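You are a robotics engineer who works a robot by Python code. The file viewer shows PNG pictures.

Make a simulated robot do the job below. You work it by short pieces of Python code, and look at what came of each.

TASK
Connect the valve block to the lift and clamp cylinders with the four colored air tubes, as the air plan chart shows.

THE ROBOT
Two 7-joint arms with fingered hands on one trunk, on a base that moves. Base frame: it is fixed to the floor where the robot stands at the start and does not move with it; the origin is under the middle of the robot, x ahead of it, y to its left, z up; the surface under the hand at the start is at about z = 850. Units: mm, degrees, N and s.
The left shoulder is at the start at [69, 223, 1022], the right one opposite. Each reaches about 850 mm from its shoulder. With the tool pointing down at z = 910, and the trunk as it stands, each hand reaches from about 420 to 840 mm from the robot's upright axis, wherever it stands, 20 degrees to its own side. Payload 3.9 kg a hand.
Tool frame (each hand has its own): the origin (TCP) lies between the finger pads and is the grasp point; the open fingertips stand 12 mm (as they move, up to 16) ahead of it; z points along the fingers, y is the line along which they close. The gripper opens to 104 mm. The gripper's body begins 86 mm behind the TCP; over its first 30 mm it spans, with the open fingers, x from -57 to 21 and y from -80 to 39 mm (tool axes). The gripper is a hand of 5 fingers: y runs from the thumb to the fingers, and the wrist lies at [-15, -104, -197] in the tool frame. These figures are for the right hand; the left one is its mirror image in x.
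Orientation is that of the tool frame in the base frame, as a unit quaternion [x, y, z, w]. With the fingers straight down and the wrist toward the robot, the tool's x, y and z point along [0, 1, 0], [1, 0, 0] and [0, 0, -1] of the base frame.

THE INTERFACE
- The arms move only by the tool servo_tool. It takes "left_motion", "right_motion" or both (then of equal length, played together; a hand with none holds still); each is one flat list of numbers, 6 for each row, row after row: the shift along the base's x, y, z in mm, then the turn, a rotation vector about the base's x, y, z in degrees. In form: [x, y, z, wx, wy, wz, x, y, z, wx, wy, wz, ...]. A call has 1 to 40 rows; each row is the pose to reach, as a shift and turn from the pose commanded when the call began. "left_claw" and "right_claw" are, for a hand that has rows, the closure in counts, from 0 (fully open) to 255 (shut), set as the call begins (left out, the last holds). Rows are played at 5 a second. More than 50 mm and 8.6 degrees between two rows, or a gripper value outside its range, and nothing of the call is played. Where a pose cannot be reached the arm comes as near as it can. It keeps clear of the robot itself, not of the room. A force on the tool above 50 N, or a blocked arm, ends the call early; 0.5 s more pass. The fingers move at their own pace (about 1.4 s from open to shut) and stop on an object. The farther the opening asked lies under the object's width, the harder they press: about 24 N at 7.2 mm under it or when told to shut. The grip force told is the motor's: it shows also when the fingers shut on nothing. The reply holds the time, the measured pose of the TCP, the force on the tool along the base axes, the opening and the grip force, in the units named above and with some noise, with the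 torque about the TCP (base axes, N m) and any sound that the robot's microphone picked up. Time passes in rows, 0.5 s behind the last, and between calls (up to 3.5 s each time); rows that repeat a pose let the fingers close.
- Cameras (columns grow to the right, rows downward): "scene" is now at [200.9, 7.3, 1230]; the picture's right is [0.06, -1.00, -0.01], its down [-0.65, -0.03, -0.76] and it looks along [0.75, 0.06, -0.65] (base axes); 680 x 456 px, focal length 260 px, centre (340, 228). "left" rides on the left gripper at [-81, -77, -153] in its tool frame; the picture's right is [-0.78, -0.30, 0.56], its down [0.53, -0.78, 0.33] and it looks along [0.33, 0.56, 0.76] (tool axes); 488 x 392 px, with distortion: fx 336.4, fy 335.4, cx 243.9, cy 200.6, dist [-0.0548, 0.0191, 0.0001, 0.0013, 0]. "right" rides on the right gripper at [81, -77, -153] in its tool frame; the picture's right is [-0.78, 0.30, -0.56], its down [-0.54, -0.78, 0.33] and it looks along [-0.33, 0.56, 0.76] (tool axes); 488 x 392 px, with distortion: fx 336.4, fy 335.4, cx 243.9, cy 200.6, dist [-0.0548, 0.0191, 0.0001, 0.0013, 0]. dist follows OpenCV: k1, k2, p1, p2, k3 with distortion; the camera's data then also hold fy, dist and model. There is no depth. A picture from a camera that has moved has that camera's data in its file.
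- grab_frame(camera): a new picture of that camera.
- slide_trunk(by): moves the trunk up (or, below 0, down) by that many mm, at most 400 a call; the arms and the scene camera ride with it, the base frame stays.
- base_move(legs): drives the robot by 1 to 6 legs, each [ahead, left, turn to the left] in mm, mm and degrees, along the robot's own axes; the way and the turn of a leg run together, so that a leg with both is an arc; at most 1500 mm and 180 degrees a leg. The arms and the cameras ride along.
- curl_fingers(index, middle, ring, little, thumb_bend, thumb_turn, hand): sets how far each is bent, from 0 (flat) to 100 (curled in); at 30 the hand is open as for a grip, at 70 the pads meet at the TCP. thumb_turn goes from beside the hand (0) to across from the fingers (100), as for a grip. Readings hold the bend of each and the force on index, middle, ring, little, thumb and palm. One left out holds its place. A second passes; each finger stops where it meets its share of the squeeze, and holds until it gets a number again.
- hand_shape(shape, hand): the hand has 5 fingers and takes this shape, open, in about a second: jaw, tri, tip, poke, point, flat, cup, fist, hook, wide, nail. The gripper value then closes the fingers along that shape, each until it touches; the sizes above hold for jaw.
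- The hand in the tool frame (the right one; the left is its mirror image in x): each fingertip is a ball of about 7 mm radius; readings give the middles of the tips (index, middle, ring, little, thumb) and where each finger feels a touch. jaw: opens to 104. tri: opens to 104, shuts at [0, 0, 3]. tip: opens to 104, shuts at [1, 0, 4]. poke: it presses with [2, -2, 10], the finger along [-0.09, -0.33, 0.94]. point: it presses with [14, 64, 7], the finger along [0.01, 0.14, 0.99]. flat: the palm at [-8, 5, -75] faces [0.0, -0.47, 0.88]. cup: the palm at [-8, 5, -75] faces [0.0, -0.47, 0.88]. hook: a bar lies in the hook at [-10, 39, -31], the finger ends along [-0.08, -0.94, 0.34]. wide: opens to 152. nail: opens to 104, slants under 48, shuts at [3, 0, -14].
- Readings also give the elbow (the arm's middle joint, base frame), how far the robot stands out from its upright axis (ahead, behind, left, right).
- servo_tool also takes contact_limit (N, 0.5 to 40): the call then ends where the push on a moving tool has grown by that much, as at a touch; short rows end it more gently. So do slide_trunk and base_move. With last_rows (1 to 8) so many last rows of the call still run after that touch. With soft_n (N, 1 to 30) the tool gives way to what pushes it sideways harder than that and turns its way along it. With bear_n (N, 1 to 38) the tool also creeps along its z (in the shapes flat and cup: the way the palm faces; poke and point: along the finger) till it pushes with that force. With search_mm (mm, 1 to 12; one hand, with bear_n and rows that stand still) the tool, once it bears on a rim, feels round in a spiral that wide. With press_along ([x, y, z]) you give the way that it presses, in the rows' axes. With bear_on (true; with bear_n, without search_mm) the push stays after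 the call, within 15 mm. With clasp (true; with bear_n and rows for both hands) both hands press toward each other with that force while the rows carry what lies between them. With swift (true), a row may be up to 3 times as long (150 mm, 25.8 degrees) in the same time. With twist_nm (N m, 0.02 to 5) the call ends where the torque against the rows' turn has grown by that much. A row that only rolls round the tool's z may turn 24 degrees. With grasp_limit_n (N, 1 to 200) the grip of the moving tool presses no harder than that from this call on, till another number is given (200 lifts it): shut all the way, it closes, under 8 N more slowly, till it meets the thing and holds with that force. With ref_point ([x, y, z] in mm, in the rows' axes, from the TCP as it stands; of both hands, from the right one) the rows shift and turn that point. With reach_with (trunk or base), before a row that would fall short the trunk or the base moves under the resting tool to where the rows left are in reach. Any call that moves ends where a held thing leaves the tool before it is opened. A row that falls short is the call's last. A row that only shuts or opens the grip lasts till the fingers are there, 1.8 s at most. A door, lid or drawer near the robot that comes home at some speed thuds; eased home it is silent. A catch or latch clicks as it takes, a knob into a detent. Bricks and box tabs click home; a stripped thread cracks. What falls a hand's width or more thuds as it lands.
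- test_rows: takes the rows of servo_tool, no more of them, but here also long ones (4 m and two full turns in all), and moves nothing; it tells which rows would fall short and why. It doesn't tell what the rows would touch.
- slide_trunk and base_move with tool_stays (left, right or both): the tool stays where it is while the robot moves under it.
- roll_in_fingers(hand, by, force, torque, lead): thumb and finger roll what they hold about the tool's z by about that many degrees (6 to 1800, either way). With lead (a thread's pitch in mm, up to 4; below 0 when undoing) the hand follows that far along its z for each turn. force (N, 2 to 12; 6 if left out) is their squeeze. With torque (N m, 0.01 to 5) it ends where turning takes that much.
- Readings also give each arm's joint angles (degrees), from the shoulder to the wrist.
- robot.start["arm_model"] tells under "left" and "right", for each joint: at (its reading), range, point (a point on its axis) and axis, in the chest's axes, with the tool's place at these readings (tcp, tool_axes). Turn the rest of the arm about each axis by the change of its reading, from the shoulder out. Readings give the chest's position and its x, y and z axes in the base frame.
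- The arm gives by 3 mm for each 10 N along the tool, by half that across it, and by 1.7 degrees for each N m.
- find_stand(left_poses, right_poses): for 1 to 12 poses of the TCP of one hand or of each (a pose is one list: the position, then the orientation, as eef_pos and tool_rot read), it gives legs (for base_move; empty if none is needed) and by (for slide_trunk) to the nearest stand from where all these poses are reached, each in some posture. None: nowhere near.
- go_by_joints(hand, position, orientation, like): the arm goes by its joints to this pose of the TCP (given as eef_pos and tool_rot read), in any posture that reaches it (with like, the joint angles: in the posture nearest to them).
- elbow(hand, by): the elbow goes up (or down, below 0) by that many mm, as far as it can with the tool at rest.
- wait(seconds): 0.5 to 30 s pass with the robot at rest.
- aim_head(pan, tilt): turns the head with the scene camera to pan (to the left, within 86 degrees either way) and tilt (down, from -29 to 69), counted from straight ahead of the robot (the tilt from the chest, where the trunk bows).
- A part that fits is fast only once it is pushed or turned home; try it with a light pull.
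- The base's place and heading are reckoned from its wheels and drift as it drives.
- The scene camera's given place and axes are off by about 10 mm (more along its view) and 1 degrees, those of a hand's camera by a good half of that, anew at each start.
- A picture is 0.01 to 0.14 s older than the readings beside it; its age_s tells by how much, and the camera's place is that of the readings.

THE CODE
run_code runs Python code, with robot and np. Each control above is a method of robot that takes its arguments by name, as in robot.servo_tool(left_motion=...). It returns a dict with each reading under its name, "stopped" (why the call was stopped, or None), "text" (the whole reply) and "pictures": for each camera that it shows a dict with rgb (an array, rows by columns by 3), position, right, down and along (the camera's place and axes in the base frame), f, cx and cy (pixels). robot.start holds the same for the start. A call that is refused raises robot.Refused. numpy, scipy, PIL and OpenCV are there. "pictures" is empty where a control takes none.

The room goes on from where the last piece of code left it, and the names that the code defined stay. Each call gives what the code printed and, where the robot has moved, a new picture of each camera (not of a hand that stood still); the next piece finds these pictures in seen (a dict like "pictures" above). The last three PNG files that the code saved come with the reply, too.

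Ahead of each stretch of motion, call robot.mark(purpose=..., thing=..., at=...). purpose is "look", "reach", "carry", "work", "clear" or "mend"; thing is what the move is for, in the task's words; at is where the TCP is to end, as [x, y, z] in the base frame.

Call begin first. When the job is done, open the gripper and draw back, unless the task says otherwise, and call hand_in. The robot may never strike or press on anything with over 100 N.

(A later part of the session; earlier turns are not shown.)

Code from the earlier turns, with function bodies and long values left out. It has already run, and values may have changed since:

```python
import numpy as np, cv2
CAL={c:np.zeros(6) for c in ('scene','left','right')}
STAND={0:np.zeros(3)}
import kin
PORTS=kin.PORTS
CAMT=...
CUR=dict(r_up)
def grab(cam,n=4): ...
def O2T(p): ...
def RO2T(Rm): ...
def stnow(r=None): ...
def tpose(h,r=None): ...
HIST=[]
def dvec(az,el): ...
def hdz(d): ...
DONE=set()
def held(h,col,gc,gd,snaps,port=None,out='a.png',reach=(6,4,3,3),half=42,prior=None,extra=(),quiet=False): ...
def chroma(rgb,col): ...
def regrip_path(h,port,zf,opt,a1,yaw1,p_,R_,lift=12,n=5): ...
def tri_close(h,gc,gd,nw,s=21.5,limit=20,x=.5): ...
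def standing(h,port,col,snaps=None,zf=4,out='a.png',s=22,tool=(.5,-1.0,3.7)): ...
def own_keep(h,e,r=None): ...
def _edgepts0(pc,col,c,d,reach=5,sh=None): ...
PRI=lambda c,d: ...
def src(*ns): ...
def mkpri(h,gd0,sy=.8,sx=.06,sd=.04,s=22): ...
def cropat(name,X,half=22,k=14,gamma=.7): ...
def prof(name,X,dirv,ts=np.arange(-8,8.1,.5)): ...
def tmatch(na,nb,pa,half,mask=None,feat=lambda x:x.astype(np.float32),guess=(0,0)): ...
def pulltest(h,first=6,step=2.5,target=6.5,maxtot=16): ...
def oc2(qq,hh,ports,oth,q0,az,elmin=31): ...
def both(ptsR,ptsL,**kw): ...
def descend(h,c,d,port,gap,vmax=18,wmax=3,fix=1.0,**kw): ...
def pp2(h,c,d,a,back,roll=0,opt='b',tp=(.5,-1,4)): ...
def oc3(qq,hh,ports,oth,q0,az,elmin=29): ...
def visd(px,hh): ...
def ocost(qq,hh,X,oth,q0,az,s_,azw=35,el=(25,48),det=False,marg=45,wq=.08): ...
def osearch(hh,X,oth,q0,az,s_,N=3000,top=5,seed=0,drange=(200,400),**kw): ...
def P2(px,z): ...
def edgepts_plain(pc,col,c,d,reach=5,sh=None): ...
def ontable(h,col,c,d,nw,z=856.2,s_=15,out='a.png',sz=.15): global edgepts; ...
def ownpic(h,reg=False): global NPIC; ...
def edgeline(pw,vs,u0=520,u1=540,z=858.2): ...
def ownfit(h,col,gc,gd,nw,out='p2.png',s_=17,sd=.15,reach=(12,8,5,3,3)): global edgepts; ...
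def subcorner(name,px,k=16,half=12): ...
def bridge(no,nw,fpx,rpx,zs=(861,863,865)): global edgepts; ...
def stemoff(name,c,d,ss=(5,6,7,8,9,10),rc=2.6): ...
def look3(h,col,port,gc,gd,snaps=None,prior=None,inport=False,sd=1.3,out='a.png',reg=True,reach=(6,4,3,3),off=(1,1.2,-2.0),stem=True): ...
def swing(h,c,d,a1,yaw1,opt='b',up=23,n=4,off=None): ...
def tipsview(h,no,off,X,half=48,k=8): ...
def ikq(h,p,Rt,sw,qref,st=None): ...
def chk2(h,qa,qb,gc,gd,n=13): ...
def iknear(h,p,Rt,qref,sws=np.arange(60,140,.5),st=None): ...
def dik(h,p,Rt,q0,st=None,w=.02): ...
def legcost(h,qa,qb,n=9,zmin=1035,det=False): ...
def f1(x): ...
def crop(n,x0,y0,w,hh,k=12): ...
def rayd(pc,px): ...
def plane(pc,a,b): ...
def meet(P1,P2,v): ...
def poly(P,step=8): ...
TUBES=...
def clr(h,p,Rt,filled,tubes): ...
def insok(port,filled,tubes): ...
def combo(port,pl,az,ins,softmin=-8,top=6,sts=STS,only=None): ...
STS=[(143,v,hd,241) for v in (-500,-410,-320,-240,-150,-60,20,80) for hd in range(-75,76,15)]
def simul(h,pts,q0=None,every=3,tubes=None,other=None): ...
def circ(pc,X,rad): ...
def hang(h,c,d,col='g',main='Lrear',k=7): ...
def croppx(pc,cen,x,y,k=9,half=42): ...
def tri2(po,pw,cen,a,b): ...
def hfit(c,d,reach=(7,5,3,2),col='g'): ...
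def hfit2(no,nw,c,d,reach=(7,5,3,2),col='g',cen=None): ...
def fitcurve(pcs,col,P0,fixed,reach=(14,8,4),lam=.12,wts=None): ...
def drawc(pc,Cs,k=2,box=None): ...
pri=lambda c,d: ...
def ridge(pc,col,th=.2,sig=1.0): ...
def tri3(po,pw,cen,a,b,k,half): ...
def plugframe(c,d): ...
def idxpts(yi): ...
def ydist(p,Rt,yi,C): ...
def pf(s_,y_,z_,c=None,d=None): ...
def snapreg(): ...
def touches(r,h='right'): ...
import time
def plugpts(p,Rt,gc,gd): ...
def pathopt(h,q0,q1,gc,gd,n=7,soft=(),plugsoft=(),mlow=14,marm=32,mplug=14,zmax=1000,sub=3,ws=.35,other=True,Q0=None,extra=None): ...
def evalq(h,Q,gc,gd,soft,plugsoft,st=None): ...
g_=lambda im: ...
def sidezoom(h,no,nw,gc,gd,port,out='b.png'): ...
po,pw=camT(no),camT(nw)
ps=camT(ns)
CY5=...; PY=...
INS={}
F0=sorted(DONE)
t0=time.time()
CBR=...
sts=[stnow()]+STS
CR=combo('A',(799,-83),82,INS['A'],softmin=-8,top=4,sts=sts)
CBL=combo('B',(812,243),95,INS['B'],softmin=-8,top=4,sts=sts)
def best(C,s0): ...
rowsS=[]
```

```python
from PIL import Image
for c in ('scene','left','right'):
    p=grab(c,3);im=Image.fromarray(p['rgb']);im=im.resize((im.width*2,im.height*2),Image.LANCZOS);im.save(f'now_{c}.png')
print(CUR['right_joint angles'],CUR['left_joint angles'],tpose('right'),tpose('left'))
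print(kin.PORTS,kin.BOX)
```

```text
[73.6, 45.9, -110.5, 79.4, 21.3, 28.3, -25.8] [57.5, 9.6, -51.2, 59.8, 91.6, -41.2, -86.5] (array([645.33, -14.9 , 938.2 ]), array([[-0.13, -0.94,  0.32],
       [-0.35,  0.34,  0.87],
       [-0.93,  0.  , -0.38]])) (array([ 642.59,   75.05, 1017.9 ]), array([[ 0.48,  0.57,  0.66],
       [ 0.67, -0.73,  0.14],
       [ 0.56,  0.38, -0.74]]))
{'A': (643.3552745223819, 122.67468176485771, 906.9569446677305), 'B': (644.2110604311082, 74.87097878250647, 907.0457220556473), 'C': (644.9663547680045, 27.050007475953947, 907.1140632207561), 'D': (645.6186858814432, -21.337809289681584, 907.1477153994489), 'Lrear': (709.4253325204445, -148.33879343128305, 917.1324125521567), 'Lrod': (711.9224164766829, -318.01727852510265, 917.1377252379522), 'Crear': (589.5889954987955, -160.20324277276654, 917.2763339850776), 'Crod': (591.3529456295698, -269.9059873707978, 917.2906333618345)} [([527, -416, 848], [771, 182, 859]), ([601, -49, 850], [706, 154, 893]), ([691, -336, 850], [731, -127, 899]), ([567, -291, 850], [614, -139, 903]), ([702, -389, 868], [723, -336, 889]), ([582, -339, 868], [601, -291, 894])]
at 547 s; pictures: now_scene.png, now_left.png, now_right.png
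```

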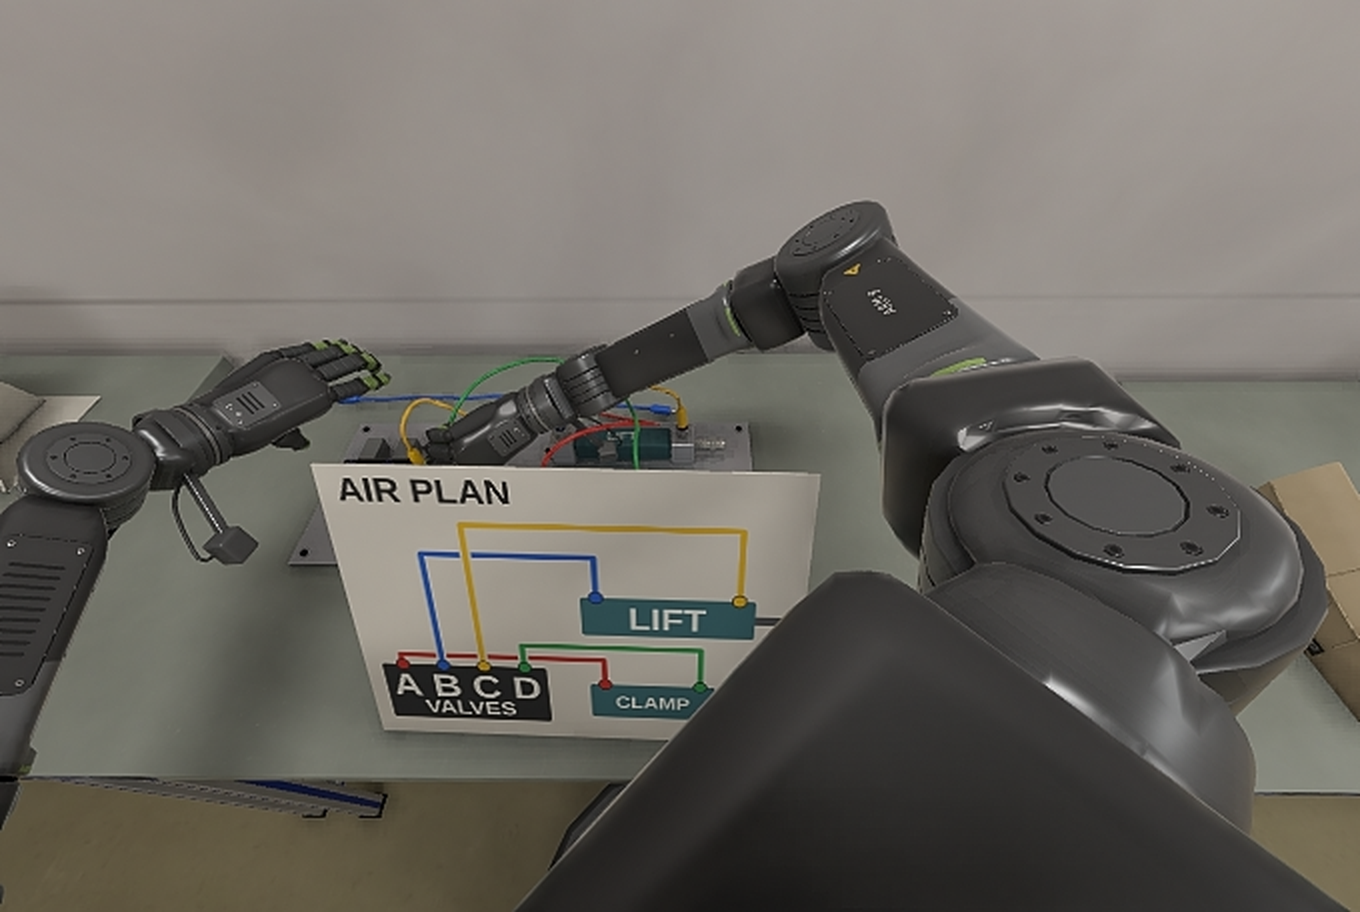

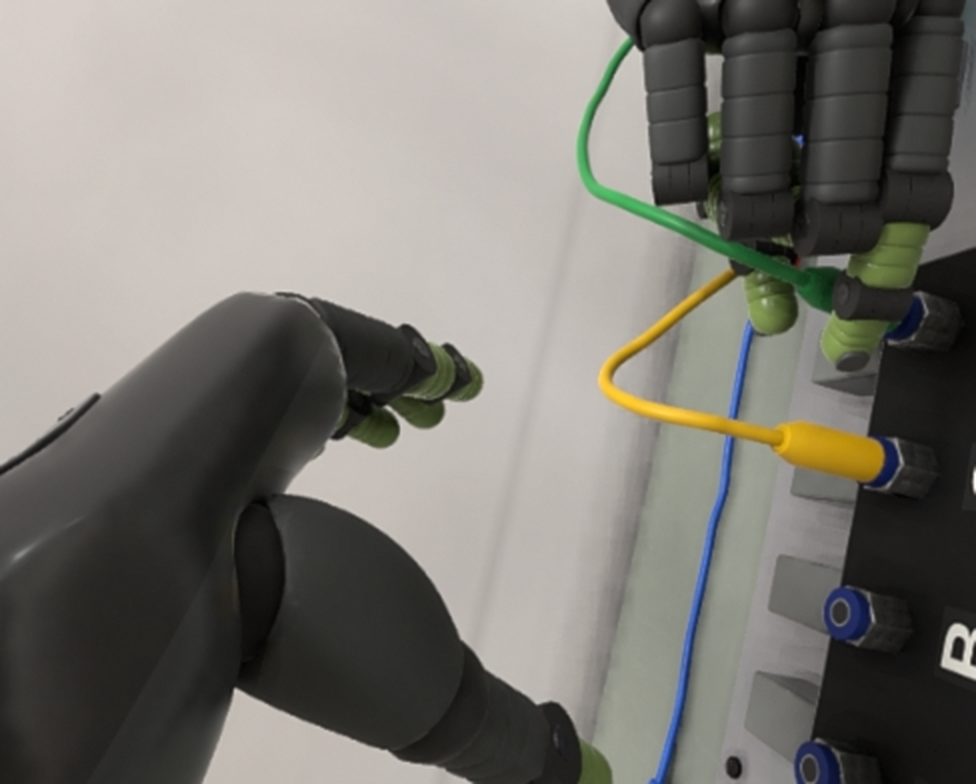

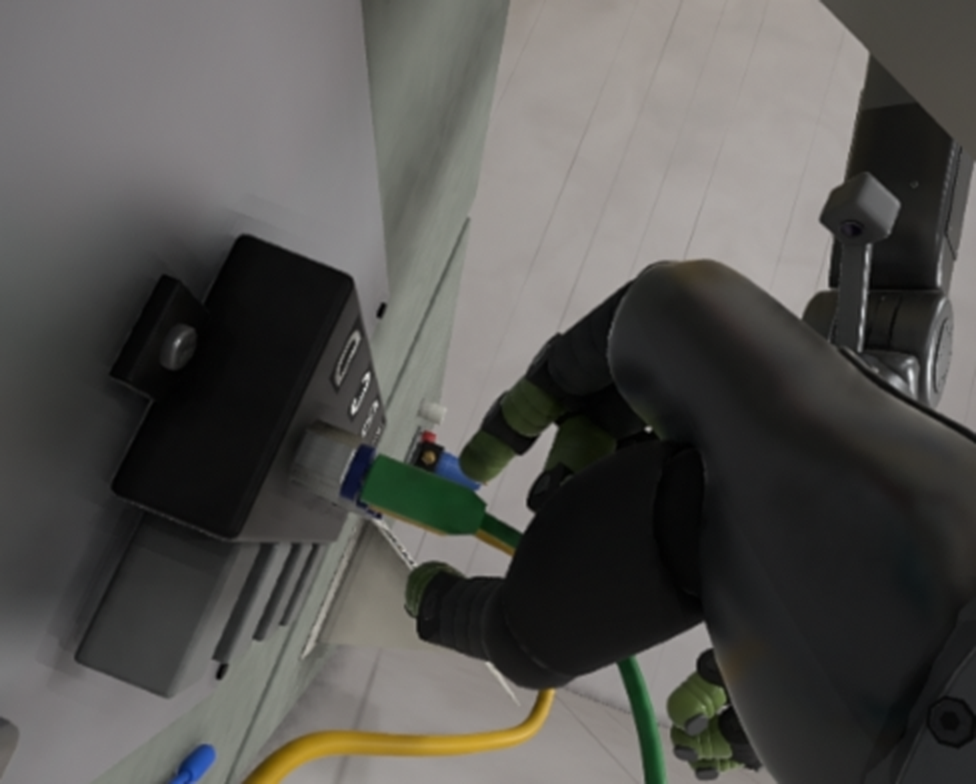

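```python
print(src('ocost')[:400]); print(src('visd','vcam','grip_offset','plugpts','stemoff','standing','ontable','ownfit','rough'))
for k,v in TUBES.items(): print(k,np.round(v[::6]).astype(int).tolist())
print(CAMT['left'][0],CAMT['right'][0],CAL,STAND)
```

```text
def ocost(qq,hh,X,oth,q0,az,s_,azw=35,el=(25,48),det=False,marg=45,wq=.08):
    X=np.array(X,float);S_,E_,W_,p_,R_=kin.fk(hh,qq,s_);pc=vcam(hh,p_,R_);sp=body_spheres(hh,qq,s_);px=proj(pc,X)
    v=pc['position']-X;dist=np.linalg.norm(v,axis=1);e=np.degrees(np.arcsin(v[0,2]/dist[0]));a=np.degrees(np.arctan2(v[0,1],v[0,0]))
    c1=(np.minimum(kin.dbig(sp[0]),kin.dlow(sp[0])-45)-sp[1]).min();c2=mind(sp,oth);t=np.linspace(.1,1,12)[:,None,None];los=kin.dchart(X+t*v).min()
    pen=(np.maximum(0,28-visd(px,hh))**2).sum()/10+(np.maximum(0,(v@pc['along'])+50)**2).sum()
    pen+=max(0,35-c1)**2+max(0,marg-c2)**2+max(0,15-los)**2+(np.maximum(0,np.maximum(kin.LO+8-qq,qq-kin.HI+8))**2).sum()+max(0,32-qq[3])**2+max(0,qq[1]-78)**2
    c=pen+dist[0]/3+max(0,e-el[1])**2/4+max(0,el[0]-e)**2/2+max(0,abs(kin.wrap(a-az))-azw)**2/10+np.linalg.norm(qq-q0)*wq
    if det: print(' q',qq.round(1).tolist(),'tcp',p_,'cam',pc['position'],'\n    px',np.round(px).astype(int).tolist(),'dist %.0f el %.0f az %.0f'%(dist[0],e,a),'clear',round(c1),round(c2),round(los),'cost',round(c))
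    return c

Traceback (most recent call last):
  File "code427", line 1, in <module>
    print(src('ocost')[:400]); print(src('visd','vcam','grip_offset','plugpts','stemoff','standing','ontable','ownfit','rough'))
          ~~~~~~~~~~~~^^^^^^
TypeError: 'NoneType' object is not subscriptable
at 547 s; pictures: none, as the robot has not moved
```

```python
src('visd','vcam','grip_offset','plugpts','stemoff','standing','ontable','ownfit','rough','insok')
for k,v in TUBES.items(): print(k,np.round(v[::6]).astype(int).tolist())
print(CAMT['left'][0],CAMT['right'][0],CAL,STAND)
```

```text
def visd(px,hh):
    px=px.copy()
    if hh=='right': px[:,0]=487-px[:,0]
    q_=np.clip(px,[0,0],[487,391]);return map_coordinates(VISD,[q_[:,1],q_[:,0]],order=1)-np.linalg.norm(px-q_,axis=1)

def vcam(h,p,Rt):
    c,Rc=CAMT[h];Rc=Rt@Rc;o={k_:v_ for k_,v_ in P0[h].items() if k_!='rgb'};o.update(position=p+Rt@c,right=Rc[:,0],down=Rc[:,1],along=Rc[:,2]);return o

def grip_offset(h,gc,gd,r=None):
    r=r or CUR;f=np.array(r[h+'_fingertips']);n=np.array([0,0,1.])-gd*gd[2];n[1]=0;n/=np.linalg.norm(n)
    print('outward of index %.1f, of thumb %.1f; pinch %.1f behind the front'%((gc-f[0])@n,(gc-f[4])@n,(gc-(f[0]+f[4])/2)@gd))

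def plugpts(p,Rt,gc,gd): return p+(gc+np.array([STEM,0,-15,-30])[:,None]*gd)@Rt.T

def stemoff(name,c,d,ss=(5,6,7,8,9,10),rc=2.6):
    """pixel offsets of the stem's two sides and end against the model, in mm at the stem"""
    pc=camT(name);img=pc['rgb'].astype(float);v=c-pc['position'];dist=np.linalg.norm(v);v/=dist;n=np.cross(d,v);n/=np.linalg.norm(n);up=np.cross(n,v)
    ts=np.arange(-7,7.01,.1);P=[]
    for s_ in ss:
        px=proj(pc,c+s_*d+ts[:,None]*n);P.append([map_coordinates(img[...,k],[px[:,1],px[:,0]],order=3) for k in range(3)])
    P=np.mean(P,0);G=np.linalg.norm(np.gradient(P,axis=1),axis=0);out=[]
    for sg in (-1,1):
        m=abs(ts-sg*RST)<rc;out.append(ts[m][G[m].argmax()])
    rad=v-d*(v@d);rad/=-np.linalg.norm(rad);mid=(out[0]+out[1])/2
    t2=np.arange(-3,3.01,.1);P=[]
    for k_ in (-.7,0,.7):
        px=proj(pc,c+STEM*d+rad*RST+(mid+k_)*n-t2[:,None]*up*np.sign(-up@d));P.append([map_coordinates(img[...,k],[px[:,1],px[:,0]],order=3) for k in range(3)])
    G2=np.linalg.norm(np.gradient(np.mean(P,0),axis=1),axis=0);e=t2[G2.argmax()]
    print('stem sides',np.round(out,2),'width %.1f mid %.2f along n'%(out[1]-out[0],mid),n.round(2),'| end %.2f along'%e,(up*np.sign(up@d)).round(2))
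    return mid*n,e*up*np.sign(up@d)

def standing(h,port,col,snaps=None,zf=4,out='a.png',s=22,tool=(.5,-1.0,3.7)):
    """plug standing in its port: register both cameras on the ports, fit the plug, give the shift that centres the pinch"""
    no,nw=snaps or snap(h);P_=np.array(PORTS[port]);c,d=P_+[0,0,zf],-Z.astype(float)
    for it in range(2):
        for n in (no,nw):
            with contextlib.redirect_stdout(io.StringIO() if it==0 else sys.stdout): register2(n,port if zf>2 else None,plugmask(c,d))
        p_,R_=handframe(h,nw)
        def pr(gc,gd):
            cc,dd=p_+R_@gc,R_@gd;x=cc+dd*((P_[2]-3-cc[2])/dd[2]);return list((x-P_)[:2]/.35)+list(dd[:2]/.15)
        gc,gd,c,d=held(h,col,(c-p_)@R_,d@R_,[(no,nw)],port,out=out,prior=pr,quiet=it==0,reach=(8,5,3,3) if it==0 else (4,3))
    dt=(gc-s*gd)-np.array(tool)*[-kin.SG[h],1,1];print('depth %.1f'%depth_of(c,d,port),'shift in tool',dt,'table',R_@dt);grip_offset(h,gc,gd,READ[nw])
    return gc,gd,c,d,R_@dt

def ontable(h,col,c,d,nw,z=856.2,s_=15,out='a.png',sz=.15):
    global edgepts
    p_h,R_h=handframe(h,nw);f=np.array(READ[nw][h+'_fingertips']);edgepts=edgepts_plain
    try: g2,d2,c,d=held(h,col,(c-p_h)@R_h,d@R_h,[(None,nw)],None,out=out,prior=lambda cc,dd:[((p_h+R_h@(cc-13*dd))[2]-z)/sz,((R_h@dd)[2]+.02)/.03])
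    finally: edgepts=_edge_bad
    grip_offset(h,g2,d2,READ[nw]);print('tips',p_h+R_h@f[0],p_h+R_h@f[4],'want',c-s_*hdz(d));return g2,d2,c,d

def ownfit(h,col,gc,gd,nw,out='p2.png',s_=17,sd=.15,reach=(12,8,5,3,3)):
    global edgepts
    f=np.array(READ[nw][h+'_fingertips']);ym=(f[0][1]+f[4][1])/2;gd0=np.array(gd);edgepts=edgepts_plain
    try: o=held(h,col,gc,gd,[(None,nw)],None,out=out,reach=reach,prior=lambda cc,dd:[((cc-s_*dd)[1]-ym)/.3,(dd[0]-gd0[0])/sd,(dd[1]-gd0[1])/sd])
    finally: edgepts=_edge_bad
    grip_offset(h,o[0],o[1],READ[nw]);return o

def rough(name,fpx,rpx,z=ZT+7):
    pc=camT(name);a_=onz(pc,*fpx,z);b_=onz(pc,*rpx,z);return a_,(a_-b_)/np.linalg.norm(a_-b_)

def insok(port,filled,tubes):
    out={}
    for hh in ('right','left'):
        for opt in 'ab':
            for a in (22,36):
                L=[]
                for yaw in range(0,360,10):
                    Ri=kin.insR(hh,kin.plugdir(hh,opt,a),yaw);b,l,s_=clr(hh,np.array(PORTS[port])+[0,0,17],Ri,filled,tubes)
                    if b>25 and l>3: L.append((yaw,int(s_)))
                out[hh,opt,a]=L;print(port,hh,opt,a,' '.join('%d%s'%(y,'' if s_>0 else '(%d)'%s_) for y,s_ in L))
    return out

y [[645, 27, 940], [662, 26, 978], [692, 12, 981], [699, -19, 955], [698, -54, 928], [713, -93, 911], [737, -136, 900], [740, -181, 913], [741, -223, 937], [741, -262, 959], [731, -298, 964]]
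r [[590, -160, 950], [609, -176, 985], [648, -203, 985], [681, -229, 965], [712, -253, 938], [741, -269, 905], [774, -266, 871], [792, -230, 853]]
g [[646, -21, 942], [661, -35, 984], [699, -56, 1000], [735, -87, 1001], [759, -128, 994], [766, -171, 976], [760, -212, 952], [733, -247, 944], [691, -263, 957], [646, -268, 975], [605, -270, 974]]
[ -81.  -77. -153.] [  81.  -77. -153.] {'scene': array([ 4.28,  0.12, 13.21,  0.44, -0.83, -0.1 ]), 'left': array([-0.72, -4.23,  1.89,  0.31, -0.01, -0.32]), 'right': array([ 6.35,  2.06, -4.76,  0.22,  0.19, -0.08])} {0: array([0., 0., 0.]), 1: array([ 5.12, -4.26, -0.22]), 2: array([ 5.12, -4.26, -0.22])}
at 547 s; pictures: none, as the robot has not moved
```

```python
import linecache,re
ks=sorted([k for k in linecache.cache if k.startswith('code')],key=lambda k:int(re.sub(r'\D','',k) or 0))
prev=None
for i,r_ in enumerate(HIST):
    f=np.array(r_['right_fingertips'])
    if f[0][2]<-5 and f[4][2]<-5: print(i,r_['time_s'],O2T(r_['right_eef_pos']).round(1),'w',r_['right_gripper_width'],'ff',r_['right_finger forces'],f[0],f[4],(RO2T(np.eye(3))@r_['right_ft_force']).round(1),r_['stopped'])
print(len(HIST))
print(CUR['text'])
```

```text
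73 186.4 [ 896.6 -477.3  870.8] w 30.6 ff [0.0, 0.1, 0.0, 0.1, 0.0, 0.1] [  1.7  22.1 -14.1] [  2.1 -22.3 -15.4] [1.2 0.7 0. ] None
74 188.8 [ 898.7 -479.   849.3] w 31.3 ff [0.1, 0.1, 0.0, 0.0, 0.2, 0.0] [  1.1  23.7 -13.5] [  2.1 -22.3 -15.4] [0.9 0.  0.1] stopped in row 10 (right hand): the force on the tool changed by as much as was asked; the commanded pose now lies on the row's line, as far along as the tool got
75 191.6 [ 897.8 -478.9  849.1] w 8.1 ff [9.0, 0.1, 0.1, 0.1, 9.7, 0.0] [  3.3   9.7 -13. ] [  1.4 -13.7 -14.5] [-0.7 -1.5  3.2] None
76 197.1 [ 710.9 -310.   944.1] w 7.3 ff [5.1, 0.0, 0.0, 0.1, 5.0, 0.0] [  3.3   9.7 -13. ] [  2.9 -14.  -15. ] [-0.1  0.1 -0.2] None
77 200.5 [ 705.  -310.2  952.3] w 7.4 ff [6.0, 0.0, 0.0, 0.0, 6.1, 0.1] [  3.3   9.7 -13. ] [  2.9 -14.  -15. ] [-0.3 -0.2 -0.3] None
78 201.7 [ 701.1 -307.7  944.3] w 7.3 ff [6.8, 0.1, 0.1, 0.0, 6.5, 0.0] [  3.3   9.7 -13. ] [  2.3 -13.6 -14.8] [ 0.1 -0.6 -0.3] None
79 203.6 [ 701.8 -309.7  942.1] w 6.4 ff [11.2, 0.0, 0.0, 0.0, 11.1, 0.1] [  4.2   8.8 -12.4] [  2.3 -13.6 -14.8] [0.5 0.3 0.2] stopped in row 7 (right hand): the force on the tool changed by as much as was asked; the commanded pose now lies on the row's line, as far along as the tool got
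80 206.1 [ 704.9 -311.5  940.4] w 7.1 ff [5.2, 0.0, 0.0, 0.0, 5.0, 0.1] [  4.2   8.8 -12.4] [  3.2 -13.9 -15.3] [-1.4  0.6  1.4] None
81 207.9 [ 705.3 -312.1  933.4] w 5.3 ff [15.6, 0.1, 0.1, 0.0, 14.0, 0.0] [  3.4   9.5 -12.9] [  3.1 -14.3 -14.7] [0.1 1.4 5.2] None
82 213.8 [ 711.2 -318.1  956.4] w 38.2 ff [0.0, 0.1, 0.0, 0.1, 0.0, 0.0] [  1.8  27.1 -12.8] [  1.2 -26.3 -15.1] [-0.7 -0.7  0.2] None
252
time_s: 547.4
left_eef_pos: [550.1, 336.3, 1017.9]
left_tool_rot: [0.763, 0.534, 0.363, -0.007]
left_ft_force: [-0.4, 0.5, 0.9]
left_mean force: [-0.06, 0.06, 0.0]
left_ft_torque: [0.0, -0.01, 0.0]
left_gripper_width: 103.5
left_gripper_force: 0.0
left_shape: jaw
left_bend: [30.0, 30.0, 30.0, 30.0, 30.0, 97.0]
left_finger forces: [0.1, 0.0, 0.1, 0.0, 0.0, 0.1]
left_fingertips: [[-6.2, 58.3, 4.0], [10.9, 58.9, 4.1], [27.7, 60.6, -0.2], [43.3, 56.5, -19.0], [0.4, -58.7, 1.4]]
left_joint angles: [57.5, 9.6, -51.2, 59.8, 91.6, -41.2, -86.5]
left_elbow: [115.1, 133.2, 1109.5]
right_eef_pos: [589.5, 255.4, 938.2]
right_tool_rot: [0.608, -0.565, -0.409, -0.379]
right_ft_force: [1.5, -0.3, 0.1]
right_mean force: [-0.36, 0.78, 0.4]
right_ft_torque: [0.0, 0.03, 0.01]
right_gripper_width: 27.2
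right_gripper_force: 0.1
right_shape: tip
right_bend: [58.0, 93.0, 95.0, 96.0, 59.0, 100.0]
right_finger forces: [0.1, 0.0, 0.1, 0.0, 0.1, 0.0]
right_fingertips: [[0.5, 22.2, 4.5], [-9.0, -3.7, -47.1], [-25.3, -7.5, -55.0], [-36.2, -8.1, -62.0], [-0.2, -22.4, 2.1]]
right_joint angles: [73.6, 45.9, -110.5, 79.4, 21.3, 28.3, -25.8]
right_elbow: [759.0, -157.9, 1197.5]
right joints allow a turn about the tool's z of: [230.0, -60.0]
trunk travel left (down, up): [-387.0, 5.0]
robot x, y, heading: [257.9, -233.9, 69.8]
stands out: [660.0, 303.0, 341.0, 521.0]
chest position: [251.1, -256.7, 1271.1]
chest axes: [[0.3456, 0.9384, -0.0026], [-0.9384, 0.3456, 0.0012], [0.002, 0.002, 1.0]]
head pan, tilt: [-45.0, 52.0]
at 547 s; pictures: none, as the robot has not moved
```

```python
for i,r_ in enumerate(HIST):
    if i<95: continue
    f=np.array(r_['right_fingertips']);ff=r_['right_finger forces']
    if ff[0]>1 and ff[4]>1: print(i,r_['time_s'],O2T(r_['right_eef_pos']).round(0).astype(int).tolist(),'w',r_['right_gripper_width'],'ff',ff[0],ff[4],[np.round(x).astype(int).tolist() for v in touches(r_) for x in (v.values() if isinstance(v,dict) else v) if x is not None][:3])
```

```text
95 235.8 [714, -318, 961] w 7.6 ff 8.7 8.8 [[2, 5, 4], [3, -8, 4]]
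96 237.4 [714, -318, 957] w 7.6 ff 14.0 13.9 [[2, 4, 4], [4, -7, 2]]
97 238.7 [713, -321, 959] w 7.6 ff 13.9 14.1 [[2, 5, 4], [3, -8, 3]]
98 240.8 [713, -318, 954] w 7.6 ff 13.5 14.2 [[1, 5, 4], [2, -8, 2]]
99 242.6 [713, -320, 949] w 6.5 ff 23.4 26.0 [[1, 5, 3], [3, -8, 3]]
100 245.0 [715, -319, 942] w 6.9 ff 25.1 29.2 [[2, 5, 2], [3, -8, 2]]
101 248.0 [713, -319, 956] w 5.8 ff 15.2 15.1 [[2, 6, 4], [3, -8, 3]]
102 250.9 [713, -320, 958] w 6.1 ff 11.9 11.8 [[1, 6, 4], [4, -9, 3]]
103 252.7 [715, -318, 956] w 7.8 ff 10.7 10.4 [[2, 6, 4], [4, -8, 3]]
104 254.2 [715, -321, 955] w 6.5 ff 13.2 13.5 [[2, 6, 4], [4, -8, 3]]
105 256.3 [713, -319, 956] w 6.5 ff 14.0 14.0 [[1, 7, 4], [3, -8, 3]]
106 259.3 [712, -318, 952] w 6.5 ff 13.4 13.9 [[2, 7, 4], [3, -8, 4]]
107 262.6 [714, -319, 941] w 6.0 ff 25.2 28.6 [[2, 5, 4], [6, -8, 3]]
108 263.9 [713, -319, 943] w 5.4 ff 15.1 16.4 [[4, 6, 4], [4, -7, 3]]
109 265.0 [714, -320, 946] w 4.4 ff 12.0 11.1 [[1, 5, 4], [3, -6, 3]]
110 265.9 [713, -319, 946] w 5.2 ff 12.5 12.1 [[1, 5, 4], [4, -8, 3]]
111 266.5 [713, -319, 946] w 5.1 ff 13.9 12.7 [[1, 5, 4], [5, -7, 3]]
116 278.7 [883, -637, 862] w 8.3 ff 7.8 8.5 [[2, 6, 4], [1, -8, 4]]
117 283.3 [805, -439, 1089] w 9.3 ff 9.7 8.7 [[2, 5, 4], [3, -8, 3]]
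118 286.1 [606, -161, 1039] w 9.3 ff 9.1 8.4 [[2, 5, 6], [2, -8, 4]]
124 301.6 [501, -75, 866] w 10.2 ff 6.3 3.5 [[0, 7, 6], [0, -5, 6]]
126 303.9 [500, -77, 863] w 20.3 ff 2.5 2.8 [[3, 15, 12], [4, -16, 11]]
127 305.4 [499, -76, 864] w 7.9 ff 11.7 7.1 [[2, 10, 9], [1, -6, 5]]
128 309.1 [534, -13, 874] w 7.8 ff 7.1 7.0 [[1, 7, 5], [1, -6, 4]]
129 310.7 [531, -13, 871] w 7.9 ff 7.0 6.9 [[1, 8, 5], [0, -6, 4]]
133 320.1 [528, -21, 867] w 10.6 ff 3.1 3.0 [[0, 7, 2], [-2, -8, 4]]
134 320.8 [533, -20, 870] w 10.5 ff 3.2 2.8 [[1, 7, 2], [-2, -7, 3]]
136 323.2 [533, -20, 870] w 8.7 ff 5.8 4.6 [[1, 7, 4], [-1, -6, 2]]
137 324.8 [528, 8, 871] w 8.7 ff 4.6 4.6 [[0, 6, 3], [-1, -7, 2]]
141 332.3 [520, -13, 868] w 9.8 ff 9.5 9.6 [[1, 6, 5], [-1, -7, 4]]
142 334.5 [528, -8, 874] w 9.0 ff 6.0 6.0 [[2, 6, 4], [1, -7, 5]]
143 336.5 [529, -6, 870] w 10.4 ff 5.4 6.5 [[2, 6, 4], [1, -7, 4]]
144 337.8 [529, -6, 869] w 10.4 ff 5.8 7.0 [[2, 8, 4], [1, -8, 4]]
145 339.1 [530, -10, 884] w 9.1 ff 10.4 10.6 [[2, 6, 4], [2, -6, 4]]
146 346.1 [594, -159, 954] w 8.5 ff 10.7 10.6 [[2, 6, 5], [1, -7, 4]]
147 347.3 [592, -158, 944] w 7.9 ff 11.2 11.2 [[2, 6, 4], [1, -8, 3]]
148 349.8 [595, -160, 936] w 7.7 ff 10.6 12.1 [[2, 6, 4], [2, -7, 4]]
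149 351.7 [594, -161, 935] w 7.6 ff 11.3 11.9 [[2, 6, 5], [1, -7, 4]]
150 352.9 [595, -163, 935] w 7.6 ff 11.4 11.8 [[3, 6, 4], [0, -7, 4]]
153 360.0 [589, -162, 951] w 3.3 ff 13.5 15.1 [[2, 6, 4], [0, -8, 3]]
157 367.4 [592, -161, 942] w 4.8 ff 10.8 11.6 [[4, 5, 5], [1, -8, 4]]
158 368.3 [591, -161, 944] w 3.0 ff 22.2 23.8 [[1, 5, 3], [-3, -8, 4]]
159 368.8 [591, -161, 944] w 2.4 ff 22.2 23.2 [[0, 5, 4], [-3, -8, 4]]
160 369.3 [591, -162, 944] w 2.2 ff 21.6 23.0 [[1, 6, 5], [-4, -8, 3]]
161 370.1 [591, -161, 944] w 2.2 ff 22.9 26.3 [[1, 5, 4], [-4, -8, 3]]
166 383.5 [461, -491, 862] w 10.6 ff 7.3 8.5 [[1, 7, 4], [-1, -6, 6]]
167 385.4 [478, -480, 911] w 8.2 ff 4.6 4.4 [[0, 7, 5], [1, -6, 5]]
168 388.2 [540, -416, 884] w 8.5 ff 3.8 4.0 [[2, 7, 5], [1, -6, 5]]
169 390.7 [539, -416, 871] w 9.9 ff 2.9 3.5 [[0, 7, 5], [0, -5, 5]]
170 392.5 [541, -416, 865] w 10.9 ff 6.1 5.0 [[-2, 10, 5], [0, -8, 5]]
172 396.6 [542, -417, 866] w 12.5 ff 4.1 5.1 [[1, 9, 4], [0, -6, 4]]
173 398.3 [541, -416, 884] w 11.3 ff 5.5 5.6 [[1, 8, 4], [-1, -4, 3]]
174 404.3 [658, -131, 1074] w 11.3 ff 8.6 8.6 [[1, 9, 3], [0, -6, 3]]
175 408.1 [647, 23, 993] w 11.4 ff 8.2 8.2 [[0, 9, 2], [1, -5, 4]]
176 410.1 [645, 23, 945] w 11.4 ff 8.2 8.2 [[1, 9, 3], [1, -5, 2]]
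177 412.7 [643, 23, 936] w 10.1 ff 19.6 19.7 [[1, 8, 3], [0, -5, 3]]
178 414.9 [643, 25, 933] w 10.2 ff 19.3 19.9 [[1, 8, 2], [-1, -4, 3]]
179 416.2 [644, 24, 929] w 10.2 ff 21.4 22.7 [[1, 8, 2], [-1, -6, 3]]
180 417.6 [645, 22, 922] w 9.7 ff 23.2 24.3 [[1, 9, 3], [-5, -5, 2]]
181 418.7 [644, 24, 923] w 9.7 ff 23.1 23.4 [[1, 9, 3], [-4, -5, 2]]
182 419.3 [644, 23, 924] w 9.7 ff 23.3 23.4 [[1, 9, 3], [-4, -5, 2]]
183 419.9 [645, 22, 924] w 9.8 ff 23.4 22.2 [[2, 9, 2], [-4, -5, 3]]
184 420.8 [645, 22, 925] w 9.8 ff 23.9 21.9 [[1, 9, 3], [-3, -5, 2]]
185 421.3 [643, 21, 925] w 9.4 ff 23.8 21.3 [[1, 9, 4], [-2, -4, 1]]
186 422.0 [644, 22, 924] w 9.4 ff 24.3 21.2 [[0, 10, 4], [-3, -4, 2]]
197 447.6 [875, -56, 862] w 9.5 ff 9.9 7.6 [[0, 6, 6], [0, -8, 4]]
198 452.1 [708, -151, 940] w 9.5 ff 7.6 7.3 [[1, 5, 4], [1, -7, 5]]
204 467.3 [704, -95, 914] w 7.6 ff 4.1 3.9 [[0, 7, 5], [0, -7, 6]]
223 504.5 [722, -90, 896] w 2.9 ff 6.3 6.3 [[0, 5, 3], [1, -8, 3]]
224 508.2 [665, -55, 947] w 1.9 ff 8.3 8.3 [[2, 4, 3], [1, -8, 2]]
225 510.6 [662, -95, 1060] w 1.0 ff 7.1 7.2 [[1, 4, 3], [1, -8, 2]]
226 513.7 [648, -18, 1016] w 1.0 ff 7.2 7.0 [[1, 5, 1], [1, -7, 3]]
227 515.7 [644, -21, 952] w 1.1 ff 6.7 6.7 [[2, 5, 1], [0, -8, 0]]
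228 516.5 [644, -19, 942] w 1.1 ff 6.9 7.0 [[2, 5, 1], [2, -8, 0]]
229 517.4 [646, -19, 945] w 1.0 ff 6.9 6.8 [[2, 6, 0], [2, -8, 0]]
230 519.7 [645, -20, 938] w 0.9 ff 7.0 6.7 [[2, 5, 0], [1, -7, -1]]
231 521.5 [645, -19, 935] w 1.6 ff 11.3 11.1 [[2, 5, -5], [1, -7, -6]]
233 526.9 [642, -24, 937] w 7.4 ff 3.1 3.1 [[2, 4, 3], [1, -10, 0]]
234 528.0 [643, -22, 938] w 7.2 ff 8.9 8.6 [[2, 6, 2], [1, -8, -1]]
236 532.3 [642, -26, 936] w 11.4 ff 10.3 10.2 [[2, 5, 3], [0, -9, 2]]
237 533.3 [642, -24, 936] w 11.4 ff 10.3 10.4 [[2, 5, 3], [0, -8, 1]]
238 535.2 [641, -22, 932] w 9.0 ff 20.8 19.4 [[2, 5, 3], [-2, -8, 0]]
239 537.0 [642, -21, 922] w 8.2 ff 21.5 20.2 [[1, 7, 3], [-4, -6, 0]]
240 537.9 [644, -21, 925] w 7.6 ff 21.6 19.9 [[1, 6, 2], [-2, -6, 0]]
241 538.4 [645, -22, 927] w 7.5 ff 21.5 19.9 [[2, 5, 1], [-2, -7, 1]]
242 538.9 [643, -22, 927] w 7.5 ff 21.3 19.7 [[2, 6, 2], [0, -7, 0]]
243 539.6 [643, -23, 928] w 7.2 ff 21.3 20.2 [[2, 5, 3], [-1, -8, 0]]
244 540.1 [644, -23, 928] w 7.2 ff 21.0 19.6 [[2, 5, 2], [-1, -7, 0]]
245 540.6 [644, -22, 928] w 7.3 ff 20.4 18.6 [[3, 6, 2], [0, -7, 0]]
246 541.3 [644, -22, 928] w 7.3 ff 20.4 18.2 [[2, 6, 1], [0, -6, 0]]
247 541.9 [644, -22, 931] w 7.4 ff 19.8 17.3 [[3, 5, 1], [1, -6, -1]]
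248 542.6 [644, -21, 932] w 7.5 ff 19.1 17.3 [[4, 6, 0], [1, -7, -2]]
249 543.3 [644, -18, 937] w 6.4 ff 17.8 14.9 [[3, 2, -4], [-1, -4, -7]]
250 544.1 [644, -20, 938] w 5.3 ff 19.5 15.5 [[3, 0, -2], [0, -4, -5]]
at 547 s; pictures: none, as the robot has not moved
```

```python
S3=(143,20,-45,241);hL='left'
def insq(port,opt,a,yaw,st,qref,z=20,sws=np.arange(20,150,2.5)):
    Ri=kin.insR('left',kin.plugdir('left',opt,a),yaw);p=np.array(PORTS[port])+[0,0,z];Q,S_,E_,W_=kin.ik('left',p,Ri,st,sws)
    return p,Ri,Q,kin.armclear(S_,E_,W_),E_
np.set_printoptions(precision=1,suppress=True,linewidth=200)
for port in 'AB':
  for yaw in (240,260,280,300):
    p,Ri,Q,c_,E_=insq(port,'b',36,yaw,S3,None,sws=[30,50,70,90])
    print(port,yaw,'clr',np.round(clr('left',p,Ri,sorted(DONE)+(['A'] if port=='B' else []),[TUBES['y'],TUBES['g']])),'cam',p+Ri@CAMT['left'][0])
    for i in range(4): print('     ',[30,50,70,90][i],Q[i,0].round(),c_[i].round(),E_[i].round())
for opt,a,c0,az,nm in (('b',36,(799,-83,856),82,'rL'),('b',36,(812,243,856),95,'bL'),('a',36,(796,-299,856),-95,'bR'),('b',36,(796,-299,856),-95,'bR')):
    p,Rp=pp2('left',c0,dvec(az,0),a,20,opt=opt);o=kin.ik('left',p,Rp,S3,[30,50,70,90,110])
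    if o is None: print(nm,opt,'no');continue
    Q,S_,E_,W_=o;c_=kin.armclear(S_,E_,W_);print(nm,opt,'clr',np.round(clr('left',p,Rp,sorted(DONE),[TUBES['y'],TUBES['g']])),'cam',p+Rp@CAMT['left'][0],'wrist',W_)
    for i in range(5): print('     ',[30,50,70,90,110][i],Q[i,0].round(),c_[i].round(),E_[i].round())
```

```text
A 240 clr [230.  20.  87.] cam [ 614.8  227.1 1082.4]
      30 [-17.  18.  53. 100.  85. -86.  -6.] 73.0 [339. 309. 980.]
      50 [-29.  28.  45. 100.  97. -70.  -7.] 115.0 [ 339.  375. 1022.]
      70 [-41.  39.  38. 100. 112. -54. -11.] 132.0 [ 358.  427. 1079.]
      90 [-52.  51.  32. 100. 132. -41. -23.] 132.0 [ 392.  458. 1143.]
A 260 clr [216.  22.  93.] cam [ 580.8  211.1 1082.4]
      30 [-22.   8.  55. 113.  76. -71.   5.] 68.0 [272. 292. 974.]
      50 [-35.  18.  46. 113.  85. -54.   8.] 111.0 [ 273.  368. 1017.]
      70 [-47.  30.  39. 113.  95. -36.   8.] 132.0 [ 296.  428. 1075.]
      90 [-59.  43.  34. 113. 114. -20.  -1.] 132.0 [ 337.  467. 1140.]
A 280 clr [182.  25.  92.] cam [ 554.3  184.3 1082.4]
      30 [-27.  -2.  51. 124.  60. -54.  22.] 93.0 [213. 271. 979.]
      50 [-40.  10.  41. 124.  59. -38.  35.] 123.0 [ 220.  354. 1020.]
      70 [-50.  23.  34. 124.  49. -23.  56.] 132.0 [ 253.  422. 1074.]
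      90 [-61.  38.  28. 124.   7. -13. 109.] 132.0 [ 306.  466. 1136.]
A 300 clr [146.  27.  86.] cam [ 538.6  150.1 1082.4]
      30 [-34.  -6.  38. 131.  23. -38.  59.] 110.0 [173. 275. 996.]
      50 [-44.   9.  29. 131.   5. -34.  90.] 132.0 [ 202.  360. 1031.]
      70 [-51.  25.  21. 131. -16. -36. 123.] 132.0 [ 255.  426. 1078.]
      90 [-58.  41.  15. 131. -30. -43. 151.] 132.0 [ 326.  464. 1131.]
B 240 clr [204.  -1.  41.] cam [ 615.6  179.3 1082.5]
      30 [-16.  18.  46. 103.  82. -79.  -2.] 71.0 [341. 302. 978.]
      50 [-27.  30.  37. 103.  94. -63.  -1.] 113.0 [ 351.  371. 1020.]
      70 [-37.  42.  30. 103. 108. -47.  -5.] 132.0 [ 378.  422. 1078.]
      90 [-48.  55.  25. 103. 129. -33. -17.] 132.0 [ 418.  449. 1143.]
B 260 clr [174.  -9.  46.] cam [ 581.6  163.3 1082.5]
      30 [-23.   9.  47. 116.  71. -63.  12.] 68.0 [275. 293. 974.]
      50 [-34.  21.  38. 116.  77. -47.  17.] 110.0 [ 289.  369. 1017.]
      70 [-44.  34.  31. 116.  83. -29.  22.] 126.0 [ 323.  428. 1074.]
      90 [-54.  49.  26. 116.  90. -12.  25.] 126.0 [ 373.  461. 1139.]
B 280 clr [139. -10.  46.] cam [ 555.2  136.5 1082.5]
      30 [-29.   1.  40. 126.  48. -47.  34.] 93.0 [220. 286. 983.]
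      50 [-39.  15.  31. 126.  41. -34.  54.] 120.0 [ 246.  367. 1022.]
      70 [-48.  30.  24. 126.  19. -24.  88.] 127.0 [ 294.  428. 1075.]
      90 [-55.  46.  19. 126. -16. -24. 135.] 127.0 [ 358.  462. 1135.]
B 300 clr [102. -14.  40.] cam [ 539.4  102.3 1082.5]
      30 [-35.   3.  24. 132.  -1. -39.  85.] 109.0 [203. 310. 999.]
      50 [-41.  19.  16. 132. -16. -42. 114.] 129.0 [ 256.  383. 1033.]
      70 [-45.  37.   8. 132. -26. -49. 139.] 130.0 [ 326.  431. 1079.]
      90 [-47.  54.  -0. 132. -32. -58. 159.] 130.0 [ 406.  447. 1131.]
rL b clr [104.   5. -19.] cam [ 699.  -248.1  935.7] wrist [ 679.1 -193.1 1027.9]
      30 [ 41.  13. -27.  56. -23. -89.  39.] 28.0 [ 513.   60. 1045.]
      50 [ 46.  21. -46.  56.  -5. -91.  48.] 45.0 [ 547.   76. 1071.]
      70 [ 54.  26. -67.  56.  12. -91.  58.] 56.0 [ 575.   80. 1106.]
      90 [ 64.  27. -90.  56.  30. -87.  67.] 66.0 [ 594.   73. 1146.]
      110 [  74.   26. -112.   56.   46.  -81.   74.] 68.0 [ 602.   53. 1186.]
bL b clr [80. 25. 55.] cam [751.8  59.6 935.7] wrist [ 720.   108.7 1027.9]
      30 [  5.  28.  16.  87. -21. -83.  21.] 63.0 [454. 250. 993.]
      50 [  3.  41.   2.  87.  -8. -87.  35.] 75.0 [ 485.  300. 1032.]
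      70 [  5.  54. -15.  87.   5. -88.  49.] 85.0 [ 521.  330. 1084.]
      90 [ 17.  66. -41.  87.  18. -85.  63.] 86.0 [ 558.  337. 1144.]
      110 [ 52.  72. -88.  87.  30. -79.  76.] 86.0 [ 591.  320. 1203.]
bR a clr [ 96.  11. -26.] cam [ 724.4 -245.4 1030.3] wrist [ 706.1 -139.8 1009.7]
      30 [ 36.  18. -21.  58.  15. -40.  65.] 43.0 [ 515.   95. 1033.]
      50 [ 41.  26. -41.  58.  20. -37.  81.] 43.0 [ 549.  114. 1060.]
      70 [ 49.  32. -62.  58.  24. -33.  97.] 43.0 [ 578.  121. 1096.]
      90 [ 60.  34. -86.  58.  26. -29. 114.] 43.0 [ 600.  114. 1137.]
      110 [  71.   33. -110.   58.   26.  -24.  135.] 43.0 [ 612.   95. 1177.]
bR b no
at 547 s; pictures: none, as the robot has not moved
```

```python
RA=poly([[643.4,122.7,942],[650,118,970],[672,95,990],[695,50,975],[708,0,945],[705,-50,920],[680,-100,935],[640,-135,975],[605,-155,980],[590,-160,950]])
F5=sorted(DONE)+['A']
for hh,opt in (('left','b'),('left','a'),('right','a'),('right','b')):
  for a in (30,36,45,55):
    L=[]
    for yaw in range(0,360,10):
        Ri=kin.insR(hh,kin.plugdir(hh,opt,a),yaw);b,l,s_=clr(hh,np.array(PORTS['B'])+[0,0,20],Ri,F5,[TUBES['y'],TUBES['g'],RA[:5]])
        if b>25 and l>0: L.append('%d[%d,%d]'%(yaw,l,s_))
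    print(hh,opt,a,' '.join(L))
print()
for hh,opt in (('left','b'),('right','a')):
  for a in (10,22,30,36,45,55):
    p,Rp=pp2(hh,(799,-83,856.2),dvec(82,0),a,20,opt=opt);print(hh,opt,a,[np.round(clr(hh,p,Rp,sorted(DONE),[TUBES[k]])).tolist() for k in 'ygr'],'cam',p+Rp@CAMT[hh][0])
print(kin.HS.round().tolist())
```

```text
left b 30 160[0,4] 170[7,11] 180[10,17] 190[7,11] 200[0,4]
left b 36 170[5,9] 180[12,14] 190[6,9]
left b 45 60[2,-8] 170[3,2] 180[9,7] 190[4,5] 240[2,6]
left b 55 50[1,-6] 60[5,0] 170[2,-4] 180[7,1] 190[2,-1] 230[1,2] 240[5,9]
left a 30 0[12,15] 10[7,9] 20[1,4] 100[3,-9] 110[6,-17] 170[6,-3] 180[12,6] 190[7,3] 200[1,1] 250[5,9] 260[8,11] 270[9,10] 280[10,11] 290[6,10] 350[6,9]
left a 36 0[11,13] 10[6,8] 20[1,4] 100[13,-9] 110[7,-12] 120[0,-10] 170[4,-7] 180[11,4] 190[6,3] 200[2,3] 240[0,4] 250[6,9] 260[11,12] 270[13,14] 280[13,15] 290[7,9] 300[0,2] 350[4,8]
left a 45 0[9,10] 10[5,6] 20[0,3] 100[16,-9] 110[9,-17] 120[3,-8] 170[2,-8] 180[9,1] 190[5,5] 200[0,2] 240[2,6] 250[8,9] 260[15,11] 270[18,16] 280[16,16] 290[10,9] 300[3,2] 350[2,7]
left a 55 0[6,8] 10[4,5] 50[1,-4] 110[13,-5] 120[7,1] 130[2,1] 170[1,-4] 180[6,0] 190[4,2] 230[1,2] 240[6,8] 250[12,9] 260[18,12] 270[24,16] 280[19,16] 290[13,9] 300[7,2] 310[2,-4] 350[1,4]
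right a 30 70[4,-21] 80[3,-28] 90[6,-23] 100[1,-10] 110[2,-14] 160[1,3] 170[6,7] 180[11,10] 190[7,11] 200[0,4] 250[4,8] 260[10,11] 270[9,11] 280[8,9] 290[6,9]
right a 36 70[6,-12] 80[12,-15] 90[13,-14] 100[10,-9] 110[8,-11] 120[1,-14] 160[0,2] 170[5,7] 180[10,9] 190[6,9] 250[6,10] 260[12,13] 270[13,9] 280[12,9] 290[8,11] 300[1,4]
right a 45 60[2,0] 70[8,3] 80[15,-5] 90[18,-15] 100[16,-3] 110[10,-6] 120[3,-6] 170[4,6] 180[8,9] 190[4,5] 240[2,6] 250[8,13] 260[15,12] 270[18,9] 280[16,9] 290[10,11] 300[3,4]
right a 55 50[1,-6] 60[6,0] 70[12,1] 80[18,-2] 90[24,-21] 100[19,-3] 110[13,3] 120[7,0] 130[2,-4] 170[3,0] 180[7,4] 190[2,-1] 230[1,2] 240[6,9] 250[12,16] 260[18,13] 270[24,9] 280[19,8] 290[13,9] 300[7,4] 310[2,-2]
right b 30 0[12,16] 10[8,11] 20[1,4] 170[6,-3] 180[10,11] 190[8,12] 200[1,5] 350[6,9]
right b 36 0[11,15] 10[6,9] 20[0,3] 120[0,-33] 170[4,-7] 180[11,6] 190[6,10] 200[0,3] 300[0,2] 350[4,8]
right b 45 0[9,13] 10[4,7] 120[3,-24] 170[2,-8] 180[9,1] 190[4,4] 300[3,2] 350[2,7]
right b 55 0[6,10] 10[3,4] 120[4,-11] 130[2,-7] 170[1,-4] 180[6,0] 190[3,-2] 300[4,2] 310[2,-4] 350[1,4]

left b 10 [[102.0, 20.0, 12.0], [102.0, 20.0, -29.0], [102.0, 20.0, 20.0]] cam [ 706.1 -197.7  996.8]
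left b 22 [[103.0, 12.0, 6.0], [103.0, 12.0, -27.0], [103.0, 12.0, -7.0]] cam [ 702.4 -224.4  971.6]
left b 30 [[104.0, 9.0, 3.0], [104.0, 9.0, -21.0], [104.0, 9.0, -23.0]] cam [ 700.3 -239.   951.9]
left b 36 [[104.0, 5.0, 1.0], [104.0, 5.0, -19.0], [104.0, 5.0, -17.0]] cam [ 699.  -248.1  935.9]
left b 45 [[105.0, -14.0, -5.0], [105.0, -14.0, -15.0], [105.0, -14.0, -17.0]] cam [ 697.6 -258.5  910.3]
left b 55 [[106.0, -31.0, -21.0], [106.0, -31.0, -23.0], [106.0, -31.0, -27.0]] cam [ 696.6 -265.3  880.3]
right a 10 [[101.0, 19.0, 11.0], [101.0, 19.0, -24.0], [101.0, 19.0, 48.0]] cam [ 728.2  -40.7 1024.8]
right a 22 [[102.0, 12.0, 6.0], [102.0, 12.0, -18.0], [102.0, 12.0, 16.0]] cam [ 723.2  -76.6 1031.9]
right a 30 [[103.0, 9.0, -0.0], [103.0, 9.0, -15.0], [103.0, 9.0, -4.0]] cam [ 719.7 -100.9 1032.4]
right a 36 [[104.0, 5.0, -13.0], [104.0, 5.0, -13.0], [104.0, 5.0, -16.0]] cam [ 717.2 -119.1 1030.5]
right a 45 [[105.0, -3.0, -33.0], [105.0, -3.0, -19.0], [105.0, -3.0, -27.0]] cam [ 713.4 -145.8 1024.1]
right a 55 [[106.0, -22.0, -30.0], [106.0, -22.0, -41.0], [106.0, -22.0, -28.0]] cam [ 709.5 -173.9 1012.2]
[[-15.0, -104.0, -197.0, 48.0], [-15.0, -75.0, -158.0, 42.0], [-17.0, -45.0, -125.0, 40.0], [-2.0, -15.0, -105.0, 24.0], [-34.0, -15.0, -105.0, 24.0], [5.0, 18.0, -88.0, 17.0], [-14.0, 18.0, -88.0, 17.0], [-30.0, 18.0, -88.0, 17.0], [-43.0, 14.0, -90.0, 15.0], [3.0, 42.0, -45.0, 11.0], [0.0, -52.0, -95.0, 22.0], [0.0, -42.0, -45.0, 13.0], [-42.0, 14.0, -55.0, 11.0], [-10.0, 8.0, -32.0, 9.0], [81.0, -77.0, -153.0, 25.0], [45.0, -77.0, -153.0, 18.0], [-42.0, 13.0, -44.0, 10.0], [-40.0, 4.0, -46.0, 8.0], [-38.0, -5.0, -48.0, 8.0], [-36.0, -6.0, -68.0, 7.0], [-28.0, 26.0, -33.0, 10.0], [-27.0, 10.0, -35.0, 8.0], [-26.0, -4.0, -38.0, 8.0], [-11.0, 28.0, -30.0, 10.0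], [-10.0, -1.0, -33.0, 8.0], [-44.0, 18.0, -62.0, 10.0], [-46.0, 21.0, -80.0, 11.0]]
at 547 s; pictures: none, as the robot has not moved
```

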